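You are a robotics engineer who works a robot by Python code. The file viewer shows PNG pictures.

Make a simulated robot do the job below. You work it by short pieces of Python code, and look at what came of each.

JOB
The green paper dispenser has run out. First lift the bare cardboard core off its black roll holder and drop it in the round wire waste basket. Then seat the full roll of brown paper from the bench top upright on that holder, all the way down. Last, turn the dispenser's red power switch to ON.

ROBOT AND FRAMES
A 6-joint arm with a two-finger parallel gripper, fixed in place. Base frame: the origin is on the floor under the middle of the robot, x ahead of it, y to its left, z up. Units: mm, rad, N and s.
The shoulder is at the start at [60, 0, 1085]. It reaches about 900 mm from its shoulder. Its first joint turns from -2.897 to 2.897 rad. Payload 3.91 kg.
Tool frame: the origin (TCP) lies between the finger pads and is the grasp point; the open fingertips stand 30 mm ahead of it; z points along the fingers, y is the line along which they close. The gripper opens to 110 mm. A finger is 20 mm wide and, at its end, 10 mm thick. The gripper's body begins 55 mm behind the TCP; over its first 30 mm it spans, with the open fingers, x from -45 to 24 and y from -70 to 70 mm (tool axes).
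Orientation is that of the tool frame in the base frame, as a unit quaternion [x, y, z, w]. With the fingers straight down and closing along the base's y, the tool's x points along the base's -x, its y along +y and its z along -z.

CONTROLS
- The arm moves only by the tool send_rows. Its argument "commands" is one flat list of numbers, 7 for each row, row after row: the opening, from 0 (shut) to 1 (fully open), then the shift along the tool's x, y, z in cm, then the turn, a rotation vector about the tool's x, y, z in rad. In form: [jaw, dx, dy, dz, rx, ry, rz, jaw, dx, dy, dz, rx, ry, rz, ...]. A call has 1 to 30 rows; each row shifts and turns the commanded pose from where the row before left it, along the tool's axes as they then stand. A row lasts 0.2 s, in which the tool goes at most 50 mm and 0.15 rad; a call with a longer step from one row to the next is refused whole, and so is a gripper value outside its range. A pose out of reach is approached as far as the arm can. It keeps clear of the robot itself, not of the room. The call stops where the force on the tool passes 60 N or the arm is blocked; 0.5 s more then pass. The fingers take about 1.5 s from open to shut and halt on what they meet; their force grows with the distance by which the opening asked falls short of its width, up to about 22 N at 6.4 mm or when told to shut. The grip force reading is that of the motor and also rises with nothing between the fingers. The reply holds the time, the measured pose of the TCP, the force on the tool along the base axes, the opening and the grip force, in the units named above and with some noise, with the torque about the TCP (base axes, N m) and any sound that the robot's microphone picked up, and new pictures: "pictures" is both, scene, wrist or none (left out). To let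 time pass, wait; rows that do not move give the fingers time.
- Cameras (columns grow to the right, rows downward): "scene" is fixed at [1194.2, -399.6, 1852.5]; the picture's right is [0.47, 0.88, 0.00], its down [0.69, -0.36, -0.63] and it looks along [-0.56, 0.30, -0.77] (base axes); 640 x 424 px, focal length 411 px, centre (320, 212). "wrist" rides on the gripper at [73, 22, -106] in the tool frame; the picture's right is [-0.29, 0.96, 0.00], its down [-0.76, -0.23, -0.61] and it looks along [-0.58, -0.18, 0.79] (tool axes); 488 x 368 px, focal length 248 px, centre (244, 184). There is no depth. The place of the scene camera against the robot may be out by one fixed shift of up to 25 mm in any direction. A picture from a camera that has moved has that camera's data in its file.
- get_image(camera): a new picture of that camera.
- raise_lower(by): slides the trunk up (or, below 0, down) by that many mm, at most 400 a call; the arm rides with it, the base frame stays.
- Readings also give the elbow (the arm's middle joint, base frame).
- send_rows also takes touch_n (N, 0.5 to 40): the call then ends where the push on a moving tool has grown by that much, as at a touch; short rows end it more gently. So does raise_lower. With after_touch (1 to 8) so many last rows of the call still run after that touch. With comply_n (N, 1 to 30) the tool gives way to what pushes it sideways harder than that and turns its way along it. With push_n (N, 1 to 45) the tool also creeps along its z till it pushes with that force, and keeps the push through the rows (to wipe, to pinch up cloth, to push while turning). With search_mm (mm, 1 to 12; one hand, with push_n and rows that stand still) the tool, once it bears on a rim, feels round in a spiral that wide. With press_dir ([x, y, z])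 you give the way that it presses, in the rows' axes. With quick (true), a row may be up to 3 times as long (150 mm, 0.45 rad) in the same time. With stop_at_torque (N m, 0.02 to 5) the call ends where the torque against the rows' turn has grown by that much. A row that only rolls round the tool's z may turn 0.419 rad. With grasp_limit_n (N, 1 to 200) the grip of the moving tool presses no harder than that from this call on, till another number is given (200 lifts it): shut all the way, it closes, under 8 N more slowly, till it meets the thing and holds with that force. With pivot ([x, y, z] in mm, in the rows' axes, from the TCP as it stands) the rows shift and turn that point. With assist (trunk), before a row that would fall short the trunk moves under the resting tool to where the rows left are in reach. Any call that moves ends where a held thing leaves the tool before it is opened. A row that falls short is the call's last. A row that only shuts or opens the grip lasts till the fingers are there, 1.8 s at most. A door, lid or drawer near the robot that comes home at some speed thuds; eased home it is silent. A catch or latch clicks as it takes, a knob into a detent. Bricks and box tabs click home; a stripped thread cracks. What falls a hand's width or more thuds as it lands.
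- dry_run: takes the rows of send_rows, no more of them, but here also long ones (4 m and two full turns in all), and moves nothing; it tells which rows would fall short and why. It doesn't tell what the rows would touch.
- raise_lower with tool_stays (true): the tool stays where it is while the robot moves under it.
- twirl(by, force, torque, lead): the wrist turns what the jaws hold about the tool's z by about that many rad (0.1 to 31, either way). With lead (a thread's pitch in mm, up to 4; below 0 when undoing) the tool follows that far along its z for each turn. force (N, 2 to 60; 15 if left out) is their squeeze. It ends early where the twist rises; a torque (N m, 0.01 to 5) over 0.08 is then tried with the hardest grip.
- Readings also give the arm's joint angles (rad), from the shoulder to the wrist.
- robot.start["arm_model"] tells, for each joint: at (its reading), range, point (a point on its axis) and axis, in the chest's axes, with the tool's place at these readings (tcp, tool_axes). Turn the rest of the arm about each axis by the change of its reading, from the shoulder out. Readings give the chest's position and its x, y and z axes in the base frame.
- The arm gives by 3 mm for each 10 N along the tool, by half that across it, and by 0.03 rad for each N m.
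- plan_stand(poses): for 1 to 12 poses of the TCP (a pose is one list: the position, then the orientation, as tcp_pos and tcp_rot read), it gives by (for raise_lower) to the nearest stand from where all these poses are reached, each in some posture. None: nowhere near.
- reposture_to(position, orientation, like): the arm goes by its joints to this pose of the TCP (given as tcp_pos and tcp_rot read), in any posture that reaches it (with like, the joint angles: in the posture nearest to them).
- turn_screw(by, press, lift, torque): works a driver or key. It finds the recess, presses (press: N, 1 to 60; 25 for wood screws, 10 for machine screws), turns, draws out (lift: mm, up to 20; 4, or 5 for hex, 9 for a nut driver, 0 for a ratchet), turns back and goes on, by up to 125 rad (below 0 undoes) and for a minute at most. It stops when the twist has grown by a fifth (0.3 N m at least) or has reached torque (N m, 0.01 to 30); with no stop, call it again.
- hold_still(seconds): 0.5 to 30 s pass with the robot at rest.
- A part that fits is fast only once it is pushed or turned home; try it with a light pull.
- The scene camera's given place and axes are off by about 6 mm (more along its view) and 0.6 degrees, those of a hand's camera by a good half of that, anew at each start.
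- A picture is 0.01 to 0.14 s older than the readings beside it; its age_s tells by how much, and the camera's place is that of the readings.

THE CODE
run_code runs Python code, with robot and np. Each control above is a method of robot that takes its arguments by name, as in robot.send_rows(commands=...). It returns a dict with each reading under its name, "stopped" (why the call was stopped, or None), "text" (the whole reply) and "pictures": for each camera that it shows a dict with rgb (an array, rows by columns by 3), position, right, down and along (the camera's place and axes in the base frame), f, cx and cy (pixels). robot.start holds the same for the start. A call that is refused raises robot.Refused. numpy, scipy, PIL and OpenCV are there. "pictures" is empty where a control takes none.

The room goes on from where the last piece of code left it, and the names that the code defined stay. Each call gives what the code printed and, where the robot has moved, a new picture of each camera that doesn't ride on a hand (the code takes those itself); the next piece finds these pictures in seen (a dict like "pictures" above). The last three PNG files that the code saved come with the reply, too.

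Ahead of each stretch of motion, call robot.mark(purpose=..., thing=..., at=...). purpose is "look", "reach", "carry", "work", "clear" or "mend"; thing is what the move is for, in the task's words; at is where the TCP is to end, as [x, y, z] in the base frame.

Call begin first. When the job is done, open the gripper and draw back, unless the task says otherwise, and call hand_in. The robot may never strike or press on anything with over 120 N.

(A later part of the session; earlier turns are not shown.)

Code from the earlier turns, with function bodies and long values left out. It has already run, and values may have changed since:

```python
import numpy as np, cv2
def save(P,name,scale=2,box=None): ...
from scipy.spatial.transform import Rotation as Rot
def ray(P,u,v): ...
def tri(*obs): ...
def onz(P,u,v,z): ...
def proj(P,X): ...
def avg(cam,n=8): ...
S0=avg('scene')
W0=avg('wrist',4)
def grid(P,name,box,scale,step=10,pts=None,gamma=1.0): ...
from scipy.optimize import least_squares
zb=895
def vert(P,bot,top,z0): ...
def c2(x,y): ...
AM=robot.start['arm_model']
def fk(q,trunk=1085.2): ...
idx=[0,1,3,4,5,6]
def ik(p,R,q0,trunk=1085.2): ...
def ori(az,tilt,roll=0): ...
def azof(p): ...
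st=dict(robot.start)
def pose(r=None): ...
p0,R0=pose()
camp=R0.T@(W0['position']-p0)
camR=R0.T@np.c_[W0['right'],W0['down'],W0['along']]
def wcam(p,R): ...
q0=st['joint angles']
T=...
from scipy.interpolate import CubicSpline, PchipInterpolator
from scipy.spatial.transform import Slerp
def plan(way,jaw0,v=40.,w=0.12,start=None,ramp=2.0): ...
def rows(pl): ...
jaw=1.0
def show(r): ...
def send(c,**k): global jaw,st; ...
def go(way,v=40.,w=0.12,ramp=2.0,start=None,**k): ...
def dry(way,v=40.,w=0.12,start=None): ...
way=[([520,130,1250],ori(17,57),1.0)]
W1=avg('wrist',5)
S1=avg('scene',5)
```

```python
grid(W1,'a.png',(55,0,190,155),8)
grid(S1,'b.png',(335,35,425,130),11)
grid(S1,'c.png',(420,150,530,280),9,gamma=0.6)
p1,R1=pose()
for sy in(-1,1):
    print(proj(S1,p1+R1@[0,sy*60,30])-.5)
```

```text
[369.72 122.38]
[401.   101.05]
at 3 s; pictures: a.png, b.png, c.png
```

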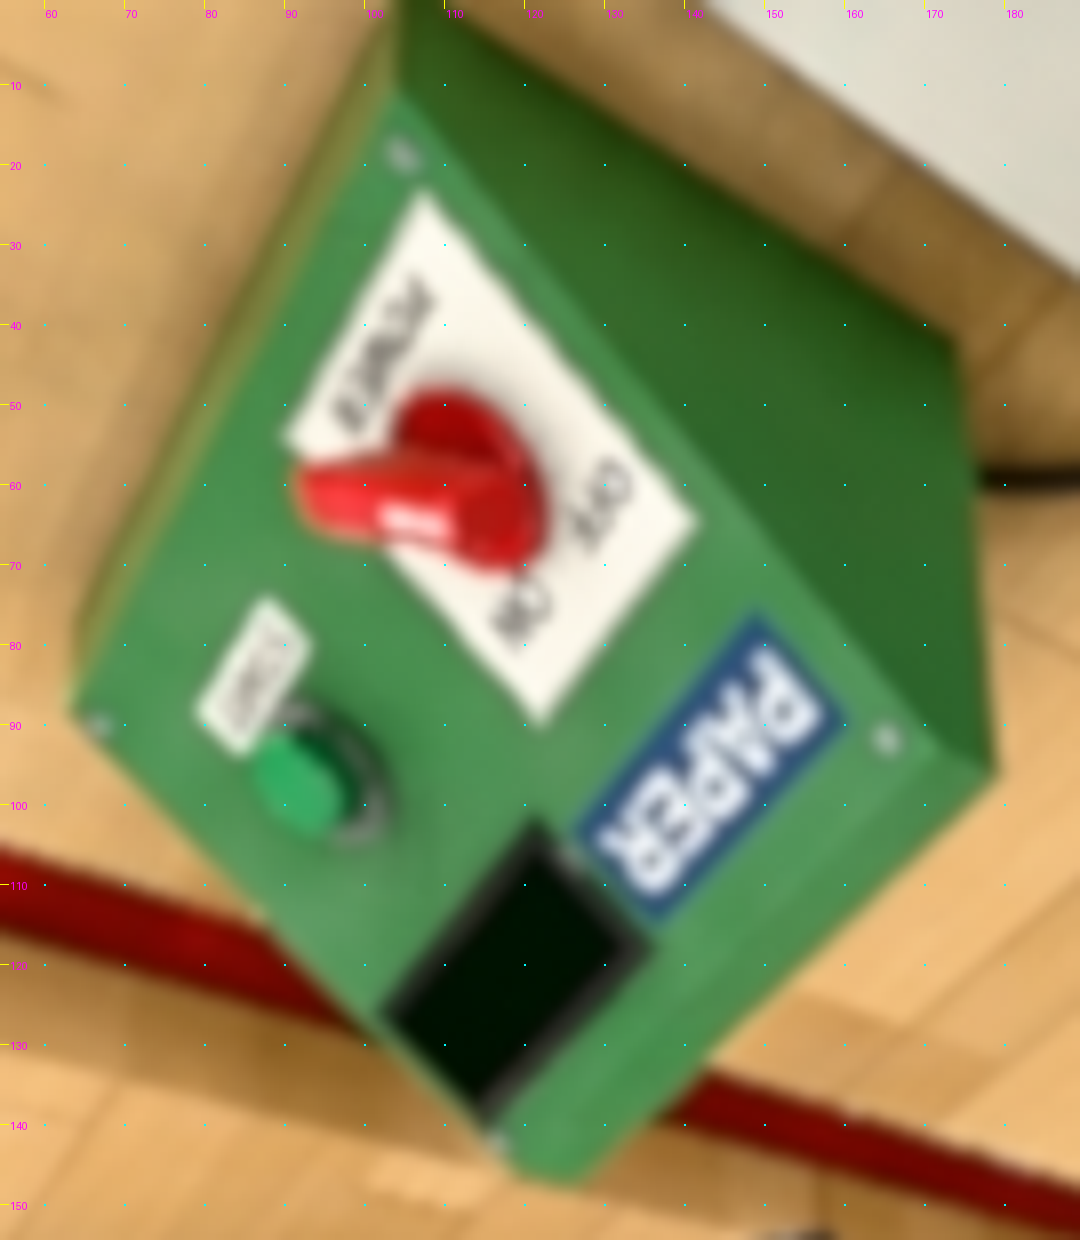

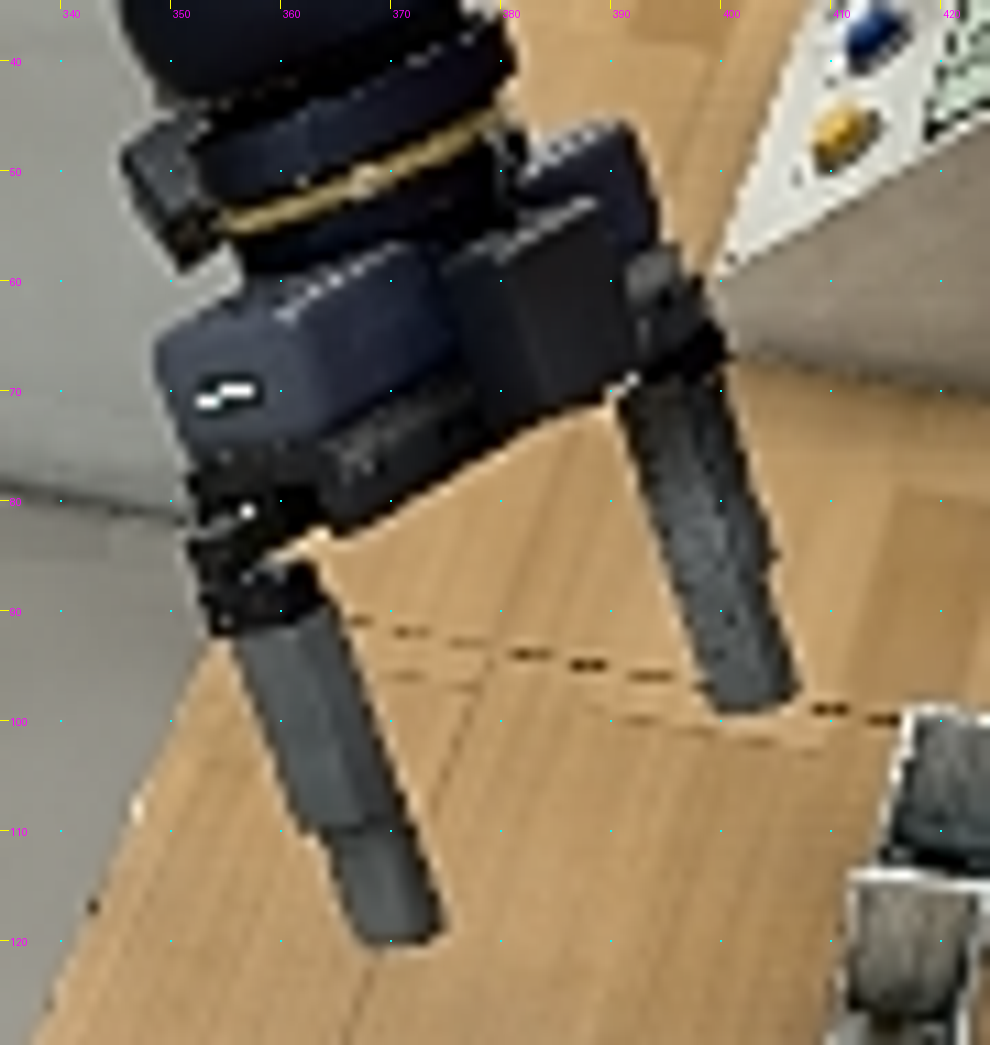

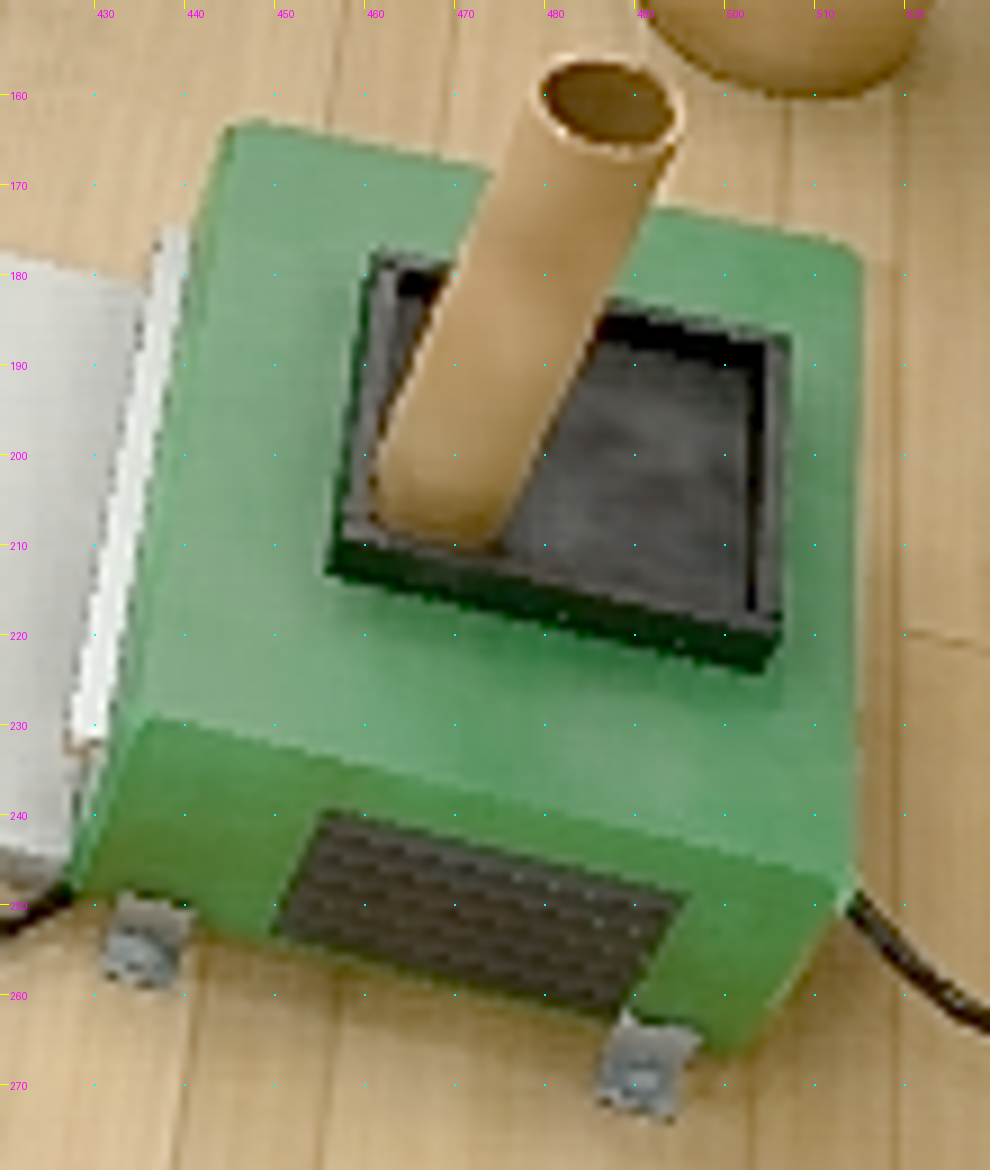

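```python
CAM={'S':S0,'W0':W0,'W1':W1}
OBS={
'tray0':{'S':(460.7,177.2),'W1':(346.5,46.5)},
'tray1':{'S':(507.5,186.5),'W1':(370.5,84.5)},
'tray3':{'S':(456.3,209.3),'W1':(280.5,93)},
'tray3b':{'S':(455.5,213.2),'W1':(277.8,86.5)},
'tray0b':{'W1':(343.8,39.3)},
'tray2':{'S':(506.3,220)},'tray2b':{'S':(504.5,224.5)},
'coretop':{'S':(487,160.8),'W1':(327,165.2)},
'lab_ul':{'S':(373.6,233.2),'W1':(141.8,64.5)},
'lab_ur':{'S':(368.3,253.3),'W1':(122,90.3)},
'lab_lr':{'S':(348.2,258.0),'W1':(89.5,54)},
'sc_ul':{'S':(389.8,227.7),'W1':(165.2,91.7)},
'sc_ur':{'S':(374.3,287.0),'W1':(116.5,142)},
'sc_lr':{'S':(334.8,294.3),'W1':(66.8,90)},
'sc_ll':{'S':(353.3,237.7),'W1':(104.8,18.7)},
'pap_ul':{'S':(387.3,230.3),'W1':(160.5,89)},
'button':{'S':(351.5,271.3),'W1':(91.8,97.2)},
'plate0':{'S':(343.6,161.3),'W0':(381.1,40.7)},
'plate1':{'S':(321.3,219.5),'W0':(298.7,152.7)},
'baskb':{'S':(172.7,379.8),'W0':(142.3,70.3)},
'baskt':{'S':(153.7,357.7),'W0':(123.9,83.9)},
}
KNOWN=[('S',p1+R1@[0,-60,30],(371,119),0.8),('S',p1+R1@[0,60,30],(402.8,98),0.8)]
def corr(P,x,scene):
    M=np.c_[P['right'],P['down'],P['along']];c=x[:6] if scene else x[6:12]
    M2=M@Rot.from_rotvec(c[3:]*0.01).as_matrix()
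    Q=dict(P);Q.update(position=np.array(P['position'])+M@c[:3],right=M2[:,0],down=M2[:,1],along=M2[:,2]);return Q
def extra(X):
    t=[X['tray%d'%i] for i in range(4)]
    r=[(t[i][2]-t[0][2])/0.3 for i in(1,2,3)]+list((t[0]+t[2]-t[1]-t[3])[:2]/0.3)
    r+=[(t[1]-t[0])@(t[3]-t[0])/130/0.3,(np.linalg.norm(t[1]-t[0])-np.linalg.norm(t[3]-t[0]))/0.5]
    for i in '023': r+=list((X['tray'+i+'b']-X['tray'+i])[:2]/0.3)+[(X['tray'+i+'b'][2]-X['tray0b'][2])/0.3]
    r+=[(X['plate0'][2]-X['plate1'][2])/0.3,(X['baskb'][2]-5)/6]+list((X['baskb']-X['baskt'])[:2]/4)
    r+=[(X['sc_ul'][2]-X['sc_ur'][2])/.3,(X['sc_ll'][2]-X['sc_lr'][2])/.3,(X['lab_ul'][2]-X['lab_ur'][2])/.3]
    return r
def bundle(verbose=True):
    global CX,X
    names=list(OBS);x0=[0]*12
    for n in names:
        o=[(CAM[c],u+.5,v+.5) for c,(u,v) in OBS[n].items()]
        x0+=list(tri(*o)[0] if len(o)>1 else onz(*o[0],1000))
    def f(x,det=False):
        C={k:corr(P,x,k=='S') for k,P in CAM.items()};XX={n:x[12+3*i:15+3*i] for i,n in enumerate(names)}
        r=list(x[:3]/14)+list(x[3:6]/0.7)+list(x[6:9]/2.2)+list(x[9:12]/0.4);D={}
        for n in names:
            for c,uv in OBS[n].items():
                e=proj(C[c],XX[n])-np.array(uv)-.5;r+=list(e/(0.5 if c=='S' else 0.7));D[n,c]=e.round(1).tolist()
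        for i,(c,P,uv,sg) in enumerate(KNOWN):
            e=proj(C[c],P)-np.array(uv)-.5;r+=list(e/sg);D[i,c]=e.round(1).tolist()
        r+=extra(XX)
        return (XX,D) if det else np.array(r)
    s=least_squares(f,np.array(x0,float),loss='soft_l1',f_scale=1.5);CX=s.x[:12];X,D=f(s.x,True)
    sd=np.sqrt(np.diag(np.linalg.inv(s.jac.T@s.jac)))
    print('cam',CX,'cost',s.cost)
    if verbose:
        for i,n in enumerate(names): print(n,X[n].round(1),sd[12+3*i:15+3*i].round(1),{c:D[n,c] for c in OBS[n]})
        print({k:v for k,v in D.items() if isinstance(k[0],int)})
    t=np.array([X['tray%d'%i] for i in range(4)]);print('tray centre',t.mean(0),'side',np.linalg.norm(t[1]-t[0]))
bundle()
```

```text
cam [-3.74  6.7  24.45  0.5   0.31  0.01  0.53 -0.04  1.72 -0.07 -0.07  0.03] cost 12.966528021378965
tray0 [ 662.3  326.  1011.3] [2.7 2.3 2.6] {'S': [0.6, -0.1], 'W1': [0.3, 0.0]}
tray1 [ 749.2  412.2 1011.3] [3.3 2.6 2.6] {'S': [-0.3, 0.2], 'W1': [0.3, -0.1]}
tray3 [ 748.3  239.3 1011.3] [3.1 2.1 2.6] {'S': [0.9, -0.0], 'W1': [-1.4, 0.2]}
tray3b [748.3 239.3 996.1] [3.1 2.1 2.7] {'S': [0.2, -0.2], 'W1': [-0.5, -0.1]}
tray0b [662.3 326.  996.1] [2.7 2.3 2.7] {'W1': [-0.1, -0.2]}
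tray2 [ 835.3  325.5 1011.3] [3.7 2.4 2.6] {'S': [-0.1, 0.4]}
tray2b [835.3 325.5 996.1] [3.7 2.4 2.7] {'S': [-0.3, -0.4]}
coretop [ 744.   282.8 1160.5] [3.1 2.1 2.2] {'S': [-0.0, 0.0], 'W1': [0.0, 0.0]}
lab_ul [693.   22.4 979.2] [2.9 2.4 2.5] {'S': [0.2, -0.3], 'W1': [-0.3, 0.3]}
lab_ur [740.1 -24.5 979.3] [3.1 2.7 2.5] {'S': [-0.1, 0.2], 'W1': [0.2, -0.3]}
lab_lr [704.1 -59.8 935.7] [3.  2.9 2.8] {'S': [-0.7, -0.0], 'W1': [0.6, 0.1]}
sc_ul [ 717.1   50.1 1012.7] [3.  2.3 2.4] {'S': [-0.0, -0.1], 'W1': [-0.0, 0.1]}
sc_ur [ 840.1  -75.  1012.7] [3.6 3.1 2.4] {'S': [0.0, 0.1], 'W1': [-0.0, -0.2]}
sc_lr [ 777.8 -138.4  931.9] [3.4 3.3 2.6] {'S': [0.1, -0.1], 'W1': [-0.1, 0.1]}
sc_ll [652.9 -13.4 931.9] [2.7 2.5 2.6] {'S': [-0.6, 0.1], 'W1': [0.5, -0.0]}
pap_ul [ 717.4   43.2 1006.1] [3.  2.3 2.5] {'S': [-0.1, 0.0], 'W1': [0.1, 0.0]}
button [760.  -83.6 970. ] [3.2 3.  2.7] {'S': [0.0, 0.0], 'W1': [-0.0, -0.0]}
plate0 [367.1 123.1 912.8] [2.5 2.7 2.7] {'S': [-0.5, 0.1], 'W0': [0.5, 0.2]}
plate1 [545.3 -50.3 912.8] [2.8 2.7 2.7] {'S': [0.4, -0.0], 'W0': [-0.6, -0.2]}
baskb [ 388.5 -687.2    3.3] [5.5 6.4 5.7] {'S': [-0.1, -0.1], 'W0': [-0.0, -0.0]}
baskt [ 386.6 -687.7  260.1] [5.1 6.2 7.1] {'S': [0.3, 0.1], 'W0': [-0.6, 0.2]}
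{(0, 'S'): [0.2, 0.4], (1, 'S'): [0.2, -0.1]}
tray centre [ 748.77  325.76 1011.32] side 122.37204895727652
at 3 s; pictures: none, as the robot has not moved
```

```python
Sc=corr(S0,CX,True);W1c=corr(W1,CX,False)
print('box',onz(W1c,35,160,900),onz(W1c,130,176,900),onz(W1c,20,200,900),'table2',onz(Sc,237.5,358.5,900))
print('bench z check',tri((Sc,256,318.5),(corr(W0,CX,False),214,219)))
for z in(900,905):
    B,h,_=vert(Sc,(506.5,150.8),(524.3,111.8),z);print(B,h,np.linalg.norm(onz(Sc,507,109.5,z+h[0])-onz(Sc,541.5,114.5,z+h[0])))
core=X['coretop'].copy();G=np.array([core[0],core[1],1122.]);az=azof(G);Rg=ori(az,36)
pre=G-Rg[:,2]*75
way=[(pre,Rg,0.8)]
dry(way+[(G,Rg,0.7)])
robot.mark(purpose='reach',thing='bare cardboard core',at=G.round().tolist())
r=go(way)
W2=avg('wrist',4);S2=avg('scene',4)
W2c=corr(W2,CX,False)
grid(W2,'a.png',(0,0,488,260),2.8,step=20,pts=[proj(W2c,core+[19*np.cos(a),19*np.sin(a),dz])-.5 for a in np.arange(0,6.28,.3) for dz in(0,-40)])
grid(S2,'b.png',(400,60,560,240),6)
```

```text
box [1054.41 -389.9   900.  ] [1234.5 -197.5  900. ] [1320.51 -627.1   900.  ] table2 [ 799.79 -403.77  900.  ]
bench z check (array([ 719. , -327.1,  877.7]), [1.2, 1.2])
[563.8  639.95 900.  ] [157.62] 100.70652824084799
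[567.14 634.37 905.  ] [156.77] 100.16470076459694
10 rows every row is in reach
8 rows
t 6.1 stopped None p [ 686.2  263.2 1164.3] az 22.5 tilt 36.3 y_z -0.000 F [-0.9, -0.8, -1.1] T [-0.01, -0.04, 0.02] w 88.3 g 0.1 q [-0.398, 0.641, 0.0, 1.169, -0.005, 0.394, 0.007] chest 1085.1
at 6 s; pictures: scene, a.png, b.png
```

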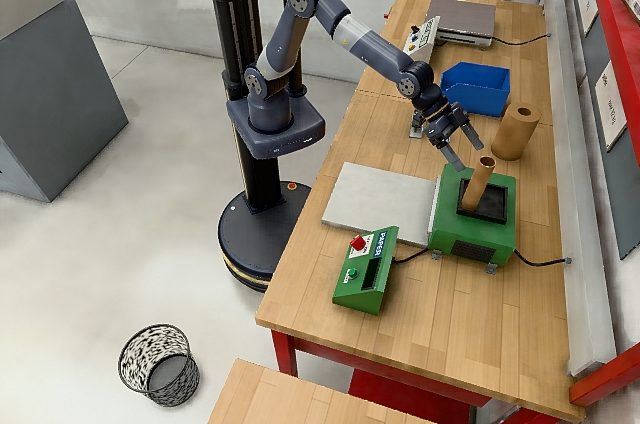

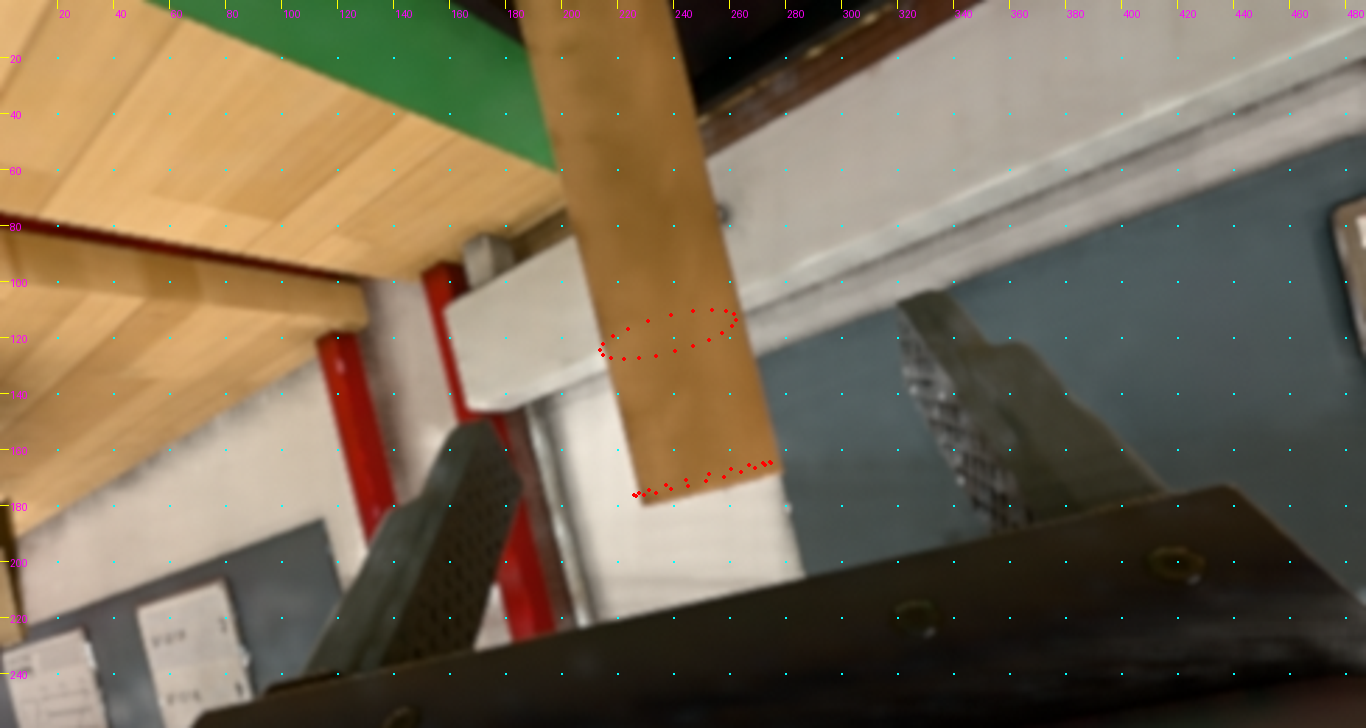

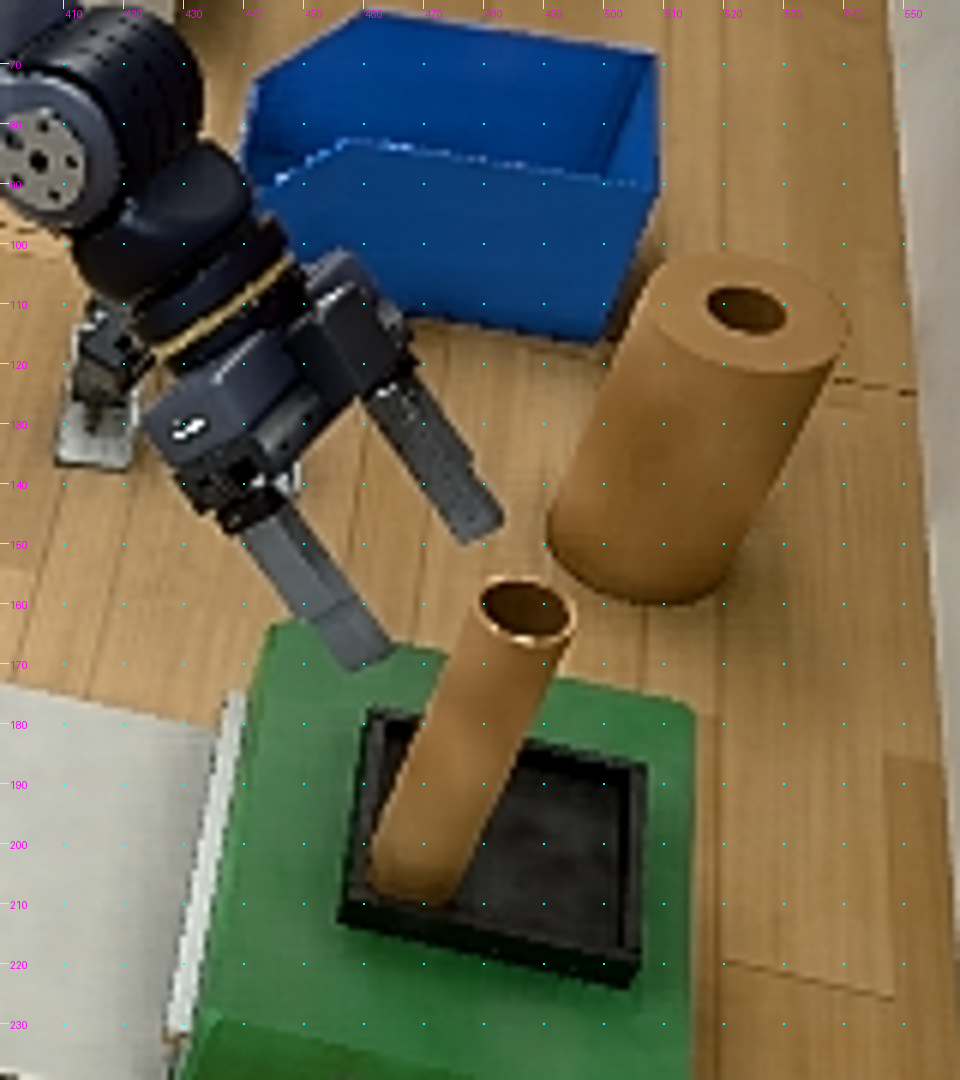

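```python
p2,R2=pose()
def tcp_of(W):
    R=np.c_[W['right'],W['down'],W['along']]@np.linalg.inv(camR);return np.array(W['position'])-R@camp,R
print(p1,tcp_of(W1)[0],p2,tcp_of(W2)[0],camp)
print(r['text'])
CAM['W2']=W2;OBS['coretop']['W2']=(254,173.7)
pa,Ra=tcp_of(W1);pb,Rb=tcp_of(W2)
KNOWN=[('S',pa+Ra@[0,-60,30],(371,119),0.8),('S',pa+Ra@[0,60,30],(402.8,98),0.8),('S',pb+Rb@[0,-49,30],(461.2,169),0.8),('S',pb+Rb@[0,49,30],(479.7,147.5),0.8)]
bundle()
```

```text
[ 521.3  126.6 1251.2] [ 519.47  126.47 1251.61] [ 686.2  263.2 1164.3] [ 685.9   263.02 1164.8 ] [  72.4    21.69 -105.24]
t: 6.1
tcp_pos: [686.2, 263.2, 1164.3]
tcp_rot: [-0.174, 0.875, 0.088, 0.443]
wrist_force: [-0.9, -0.8, -1.1]
torque: [-0.01, -0.04, 0.02]
width: 88.3
grip_force: 0.1
joint angles: [-0.398, 0.641, 0.0, 1.169, -0.005, 0.394, 0.007]
elbow: [238.0, 74.0, 1392.6]
joints allow a turn about the tool's z of: [2.967, -2.967]
trunk travel left (down, up): [-525.0, 65.0]
chest position: [0.5, 1.0, 1085.1]
chest axes: [[1.0, 0.0, -0.0008], [0.0, 1.0, -0.0009], [0.0008, 0.0009, 1.0]]
cam [-6.64  5.17 21.65  0.38  0.61 -0.28 -0.29 -0.1   0.47 -0.43  0.22  0.27] cost 16.51491305680252
tray0 [ 662.3  326.9 1013.2] [1.9 2.  2.1] {'S': [0.5, -0.1], 'W1': [0.5, 0.2]}
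tray1 [ 749.3  413.5 1013.2] [2.2 2.1 2.2] {'S': [-0.5, 0.3], 'W1': [0.5, -0.3]}
tray3 [ 748.7  240.2 1013.2] [2.  1.9 2.2] {'S': [0.9, 0.0], 'W1': [-1.3, 0.4]}
tray3b [748.7 240.3 997.8] [2.  1.9 2.3] {'S': [0.1, -0.1], 'W1': [-0.4, -0.0]}
tray0b [662.4 326.9 997.8] [1.9 2.  2.3] {'W1': [0.0, -0.2]}
tray2 [ 835.7  326.9 1013.2] [2.3 2.1 2.2] {'S': [-0.1, 0.4]}
tray2b [835.8 326.9 997.8] [2.3 2.1 2.3] {'S': [-0.4, -0.3]}
coretop [ 743.4  284.1 1163.5] [2.1 1.6 1.8] {'S': [0.1, -0.4], 'W1': [0.9, 0.5], 'W2': [-0.7, -0.4]}
lab_ul [693.3  23.  980.1] [2.3 2.1 2.1] {'S': [0.2, -0.3], 'W1': [-0.3, 0.3]}
lab_ur [740.5 -23.9 980.1] [2.4 2.2 2.1] {'S': [-0.1, 0.2], 'W1': [0.2, -0.3]}
lab_lr [704.7 -59.1 936.2] [2.4 2.4 2.4] {'S': [-0.7, -0.0], 'W1': [0.6, 0.1]}
sc_ul [ 717.3   50.6 1013.7] [2.2 2.  2.1] {'S': [-0.1, -0.1], 'W1': [0.0, 0.1]}
sc_ur [ 840.7  -74.6 1013.7] [2.6 2.4 2.1] {'S': [0.0, 0.1], 'W1': [-0.0, -0.2]}
sc_lr [ 778.6 -137.9  932.4] [2.6 2.6 2.3] {'S': [0.1, -0.1], 'W1': [-0.1, 0.1]}
sc_ll [653.4 -12.7 932.4] [2.2 2.2 2.3] {'S': [-0.6, 0.1], 'W1': [0.5, -0.0]}
pap_ul [ 717.6   43.7 1007.1] [2.2 2.  2.2] {'S': [-0.1, 0.0], 'W1': [0.1, 0.0]}
button [760.6 -83.1 970.7] [2.5 2.4 2.4] {'S': [0.0, 0.0], 'W1': [-0.0, -0.0]}
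plate0 [368.3 123.7 914.5] [2.3 2.6 2.5] {'S': [-0.3, 0.0], 'W0': [0.3, 0.2]}
plate1 [546.8 -50.  914.6] [2.5 2.6 2.5] {'S': [0.5, -0.0], 'W0': [-0.8, -0.2]}
baskb [ 393.4 -684.7    3.3] [5.4 5.8 5.7] {'S': [-0.1, -0.1], 'W0': [-0.1, -0.1]}
baskt [ 390.9 -685.6  260.3] [5.  5.5 7.1] {'S': [0.4, 0.1], 'W0': [-0.7, 0.3]}
{(0, 'S'): [-0.1, 0.4], (1, 'S'): [-0.2, 0.2], (2, 'S'): [0.5, -0.1], (3, 'S'): [0.4, 0.2]}
tray centre [ 749.01  326.9  1013.2 ] side 122.71798365860525
at 6 s; pictures: none, as the robot has not moved
```

```python
cmd=(np.array([686.3,263.1,1164.7]),Rb.copy())
def go(way,v=40.,w=0.12,ramp=2.0,tail=(),**k):
    global cmd
    pl=plan(way,jaw,v,w,cmd,ramp);c=rows(pl)
    for j in tail: c+=[j,0,0,0,0,0,0]
    print(len(c)//7,'rows');r=send(c,**k)
    cmd=pl[1][-1][:2] if r['stopped'] is None else pose(r)
    print('   err',pose(r)[0]-cmd[0],'rot err',Rot.from_matrix(pose(r)[1]@cmd[1].T).as_rotvec().round(3)*1000);return r
def dry(way,v=40.,w=0.12):
    c=rows(plan(way,jaw,v,w,cmd));print(len(c)//7,'rows',robot.dry_run(commands=c)['text'])
G=np.array([743.3,284.3,1123.]);Rg=ori(azof(G),36)
robot.mark(purpose='reach',thing='bare cardboard core',at=G.round().tolist())
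r=go([(G,Rg,0.55)],v=25,tail=[0.0],grasp_limit_n=10)
W3=avg('wrist',2);S3=avg('scene',3)
grid(W3,'a.png',(0,0,488,260),2,step=20);grid(S3,'b.png',(400,60,560,240),5)
```

```text
6 rows
t 9.4 stopped None p [ 742.4  284.6 1123.6] az 22.7 tilt 36.0 y_z 0.002 F [0.1, -0.7, -0.4] T [0.01, 0.01, 0.0] w 38.8 g 11.2 q [-0.391, 0.843, 0.0, 0.956, 0.012, 0.398, -0.01] chest 1085.1
   err [-0.9  0.3  0.6] rot err [2. 1. 0.]
at 9 s; pictures: scene, a.png, b.png
```

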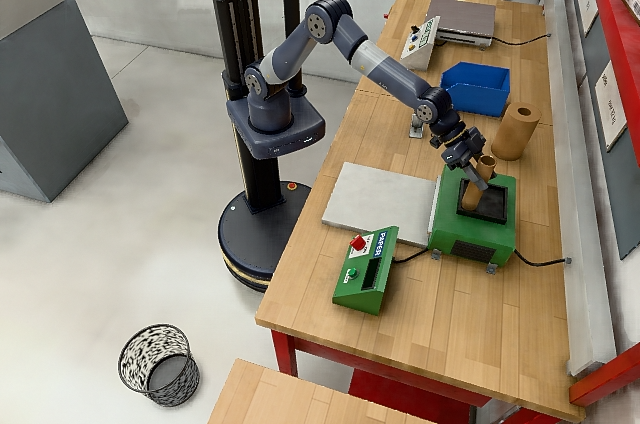

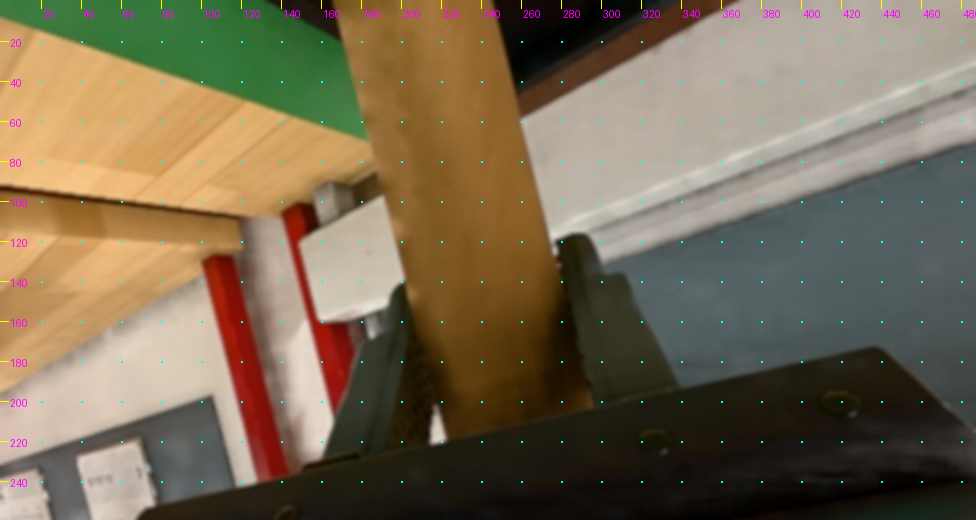

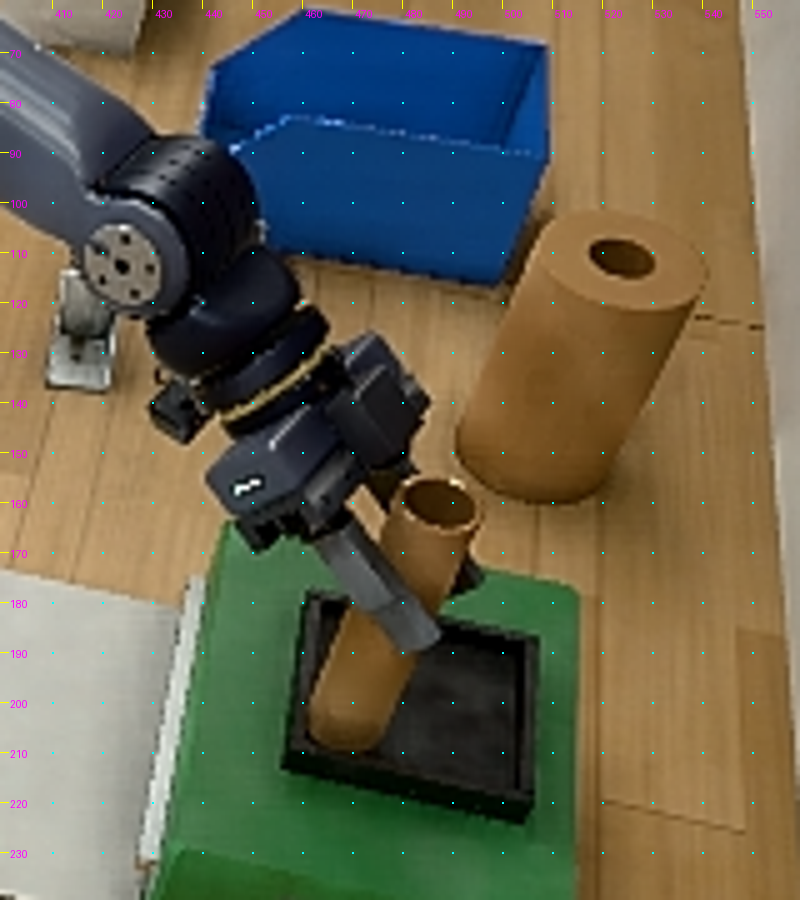

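```python
up=G+[0,0,75]
robot.mark(purpose='carry',thing='bare cardboard core',at=up.round().tolist())
r=go([(up,Rg,0.0)],v=25)
S4=avg('scene',6)
grid(S4,'b.png',(420,100,540,240),8,gamma=0.6)
B=np.array([390,-686,0.])
for tz,t,trunk in[(420,45,785),(420,45,735),(400,45,685),(450,45,785),(420,50,735),(420,40,735)]:
    p=np.array([B[0],B[1],tz]);q,e=ik(p,ori(azof(p),t),[1.1,1.5,0,1,0,.3,0],trunk);print(tz,t,trunk,q,round(e,1))
```

```text
5 rows
t 10.7 stopped None p [ 742.3  283.8 1198.3] az 22.7 tilt 36.1 y_z 0.003 F [0.0, 0.2, -0.3] T [-0.01, 0.02, 0.02] w 38.6 g 10.8 q [-0.393, 0.785, 0.0, 0.829, 0.007, 0.585, -0.003] chest 1085.1
   err [-1.  -0.5  0.3] rot err [2. 3. 0.]
420 45 785 [ 1.12  1.64  0.    0.58 -0.    0.14  0.  ] 0.0
420 45 735 [ 1.12  1.51  0.    0.69 -0.    0.16  0.  ] 0.0
400 45 685 [ 1.12  1.44  0.    0.74 -0.    0.18  0.  ] 0.0
450 45 785 [ 1.12  1.56  0.    0.65 -0.    0.15  0.  ] 0.0
420 50 735 [ 1.12  1.52  0.    0.62 -0.    0.3   0.  ] 0.0
420 40 735 [ 1.12  1.51  0.    0.74 -0.01  0.02  0.01] 0.0
at 11 s; pictures: scene, b.png
```

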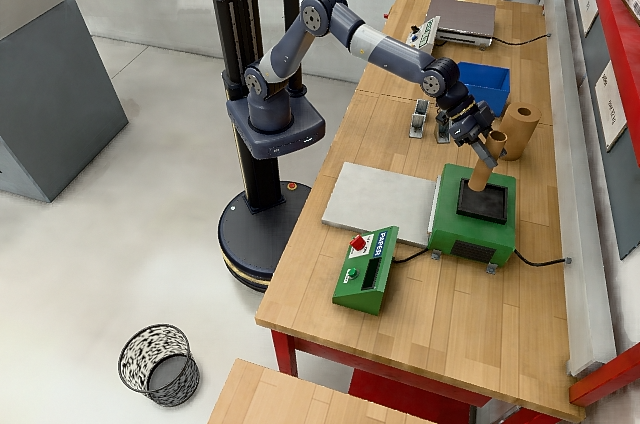

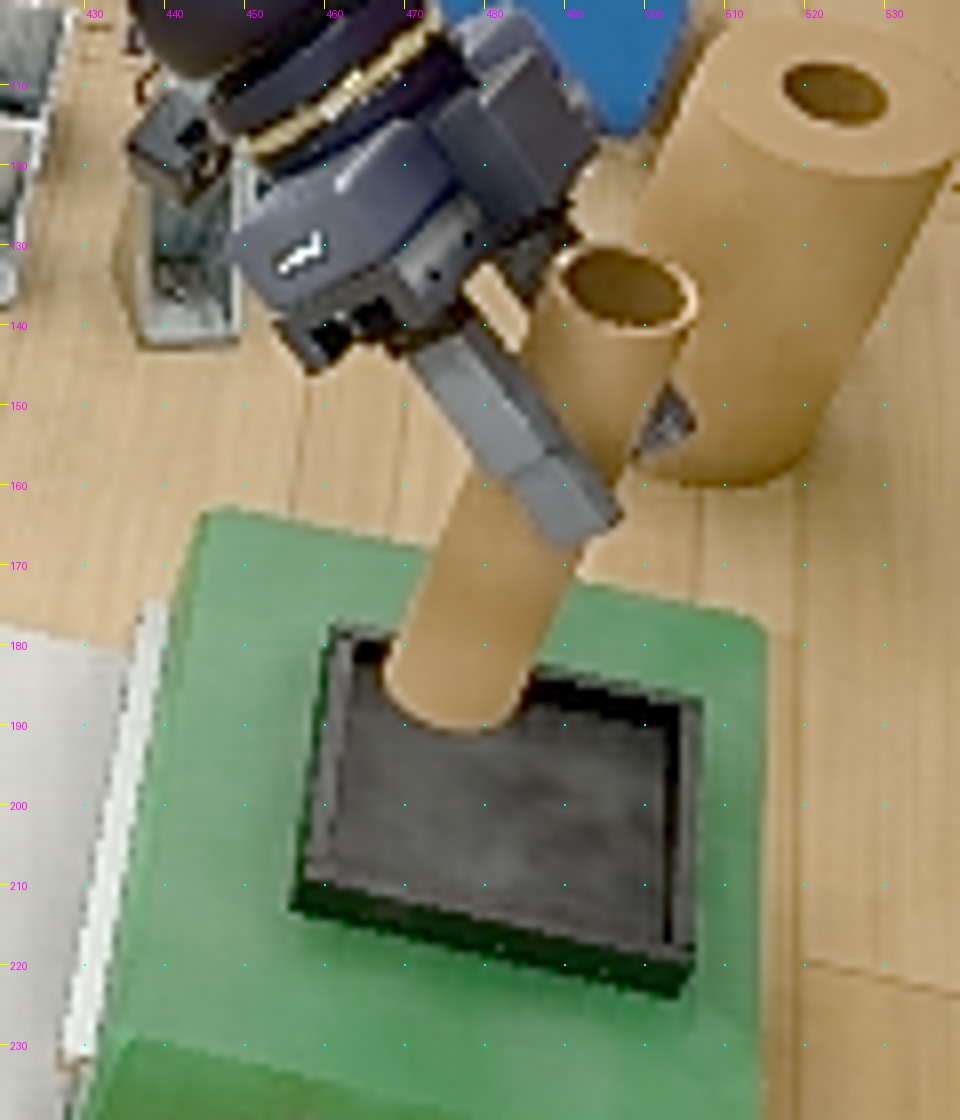

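```python
Sc=corr(S0,CX,True)
for z in(850,890,920):
    print(z,[onz(Sc,*p,z).round() for p in[(325,121),(253,143),(226,100),(305,97)]])
print('edge',onz(Sc,256,318.5,903),onz(Sc,356.5,89.5,903))
def pol(az,r,z): return np.array([60+r*np.cos(np.radians(az)),r*np.sin(np.radians(az)),z])
B=np.array([391,-686,770.]);azB=azof(B)
way=[(pol(0,710,1205),ori(0,40),0.),(pol(-25,700,1185),ori(-25,43),0.),(pol(-48,720,1040),ori(-48,46),0.),(B,ori(azB,47),0.)]
pl=plan(way,0,44,0.12,cmd);q=st['joint angles']
for P,Q,j in pl[1][::3]:
    q,e=ik(P,Q,q);print(P.round(),q,round(e,1))
print(len(pl[1]))
```

```text
850 [array([ 85., 209., 850.]), array([ 76., -80., 850.]), array([-213.,  -78.,  850.]), array([-86., 210., 850.])]
890 [array([130., 184., 890.]), array([121., -93., 890.]), array([-156.,  -91.,  890.]), array([-35., 185., 890.])]
920 [array([163., 166., 920.]), array([ 155., -103.,  920.]), array([-114., -101.,  920.]), array([  4., 167., 920.])]
edge [ 731.85 -330.1   903.  ] [ 30.14 377.03 903.  ]
[ 747.  270. 1199.] [-0.37  0.79  0.    0.82  0.    0.59  0.  ] 0.0
[ 765.  154. 1204.] [-0.22  0.75  0.    0.87  0.    0.62 -0.  ] 0.0
[ 770.   26. 1205.] [-0.04  0.72  0.    0.89  0.    0.65  0.  ] 0.0
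[ 757. -104. 1202.] [0.15 0.71 0.   0.9  0.   0.68 0.  ] 0.0
[ 719. -231. 1193.] [ 0.34  0.7   0.    0.93  0.01  0.67 -0.01] 0.0
[ 673. -344. 1173.] [ 0.51  0.74  0.    0.93  0.01  0.67 -0.01] 0.0
[ 609. -448. 1116.] [ 0.69  0.8   0.    0.98  0.02  0.57 -0.03] 0.0
[ 543. -534. 1041.] [ 0.84  0.92  0.    1.    0.    0.46 -0.  ] 0.0
[ 484. -602.  955.] [ 0.96  1.09  0.    0.95  0.04  0.34 -0.05] 0.0
[ 428. -658.  850.] [ 1.06  1.32  0.    0.82  0.04  0.25 -0.05] 0.0
[ 391. -686.  770.] [ 1.12  1.52  0.    0.66 -0.    0.22  0.  ] 0.0
31
at 11 s; pictures: none, as the robot has not moved
```

```python
dry(way,v=46)
robot.mark(purpose='carry',thing='bare cardboard core',at=[391,-686,410])
r=go(way,v=46)
if r['stopped'] is None:
    r=robot.raise_lower(by=-360);st=r;show(r);cmd=(cmd[0]+[0,0,-360],cmd[1])
W5=avg('wrist',2);S5=avg('scene',3)
grid(W5,'a.png',(0,0,488,260),2,step=20);grid(S5,'b.png',(80,220,260,424),5)
```

```text
30 rows every row is in reach
30 rows
t 17.7 stopped None p [ 394.5 -684.   763.1] az -63.7 tilt 47.2 y_z 0.007 F [-0.1, -0.2, 0.5] T [-0.02, 0.01, -0.01] w 38.6 g 10.7 q [1.117, 1.527, 0.0, 0.653, 0.016, 0.215, -0.009] chest 1084.6
   err [ 3.5  2.  -6.9] rot err [ 6. -5.  2.]
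t 22.7 stopped None p [ 394.4 -683.9  403.9] az -63.7 tilt 47.2 y_z 0.007 F [-0.6, -0.2, 0.4] T [-0.02, 0.03, 0.0] w 38.6 g 10.8 q [1.117, 1.524, 0.0, 0.653, 0.016, 0.218, -0.01] chest 725.4
at 23 s; pictures: scene, a.png, b.png
```

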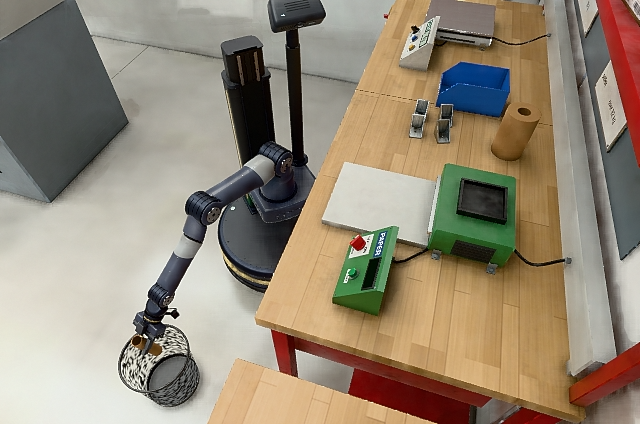

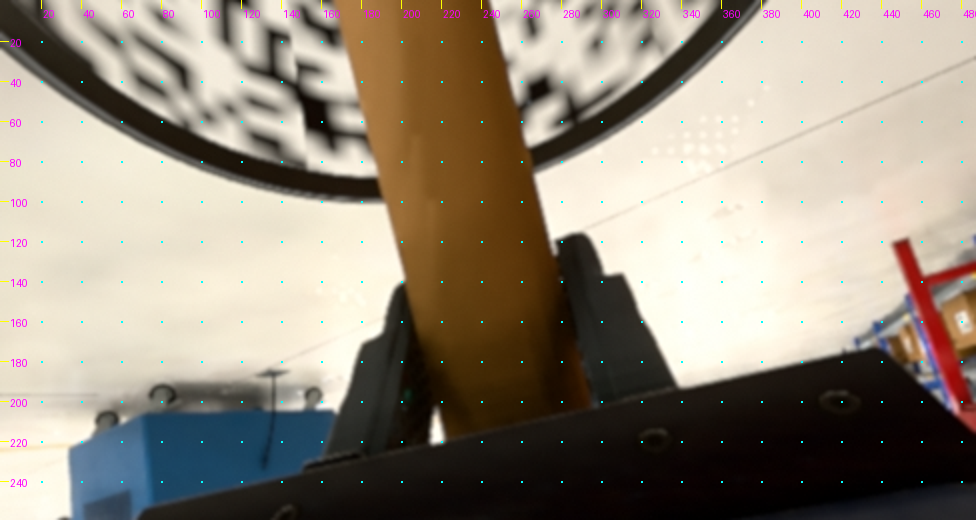

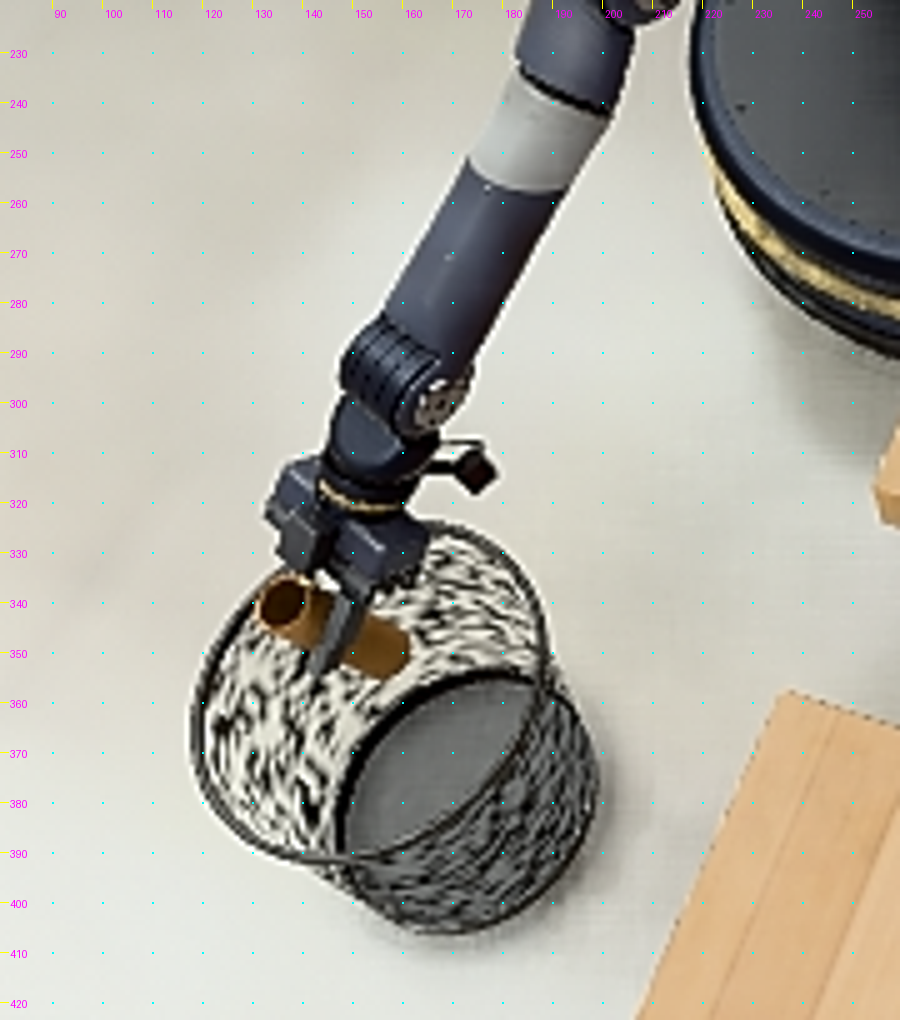

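```python
robot.mark(purpose='clear',thing='bare cardboard core',at=[394,-684,404])
r=send([1.0,0,0,0,0,0,0]);print(r['text'])
S5=avg('scene',6);W5=avg('wrist',2)
grid(S5,'b.png',(100,290,220,424),7);grid(W5,'a.png',(0,0,488,260),2,step=20)
grid(S5,'c.png',(440,160,530,240),12,gamma=0.55)
```

```text
t 23.9 stopped None p [ 393.8 -683.8  403.7] az -63.7 tilt 47.4 y_z 0.006 F [0.1, -0.2, 0.4] T [-0.02, 0.02, 0.0] w 109.9 g 0.1 q [1.117, 1.524, 0.0, 0.651, 0.014, 0.222, -0.009] chest 725.3
  >> heard: thud
t: 23.9
tcp_pos: [393.8, -683.8, 403.7]
tcp_rot: [0.495, 0.789, -0.19, 0.309]
wrist_force: [0.1, -0.2, 0.4]
mean force: [-0.01, -0.01, -0.18]
torque: [-0.02, 0.02, 0.0]
width: 109.9
grip_force: 0.1
joint angles: [1.117, 1.524, 0.0, 0.651, 0.014, 0.222, -0.009]
elbow: [219.1, -327.8, 768.8]
joints allow a turn about the tool's z of: [2.967, -2.967]
trunk travel left (down, up): [-165.0, 425.0]
chest position: [-0.5, -1.8, 725.3]
chest axes: [[1.0, 0.0, -0.0005], [0.0, 1.0, 0.0011], [0.0005, -0.0011, 1.0]]
heard: thud
at 25 s; pictures: scene, b.png, a.png, c.png
```

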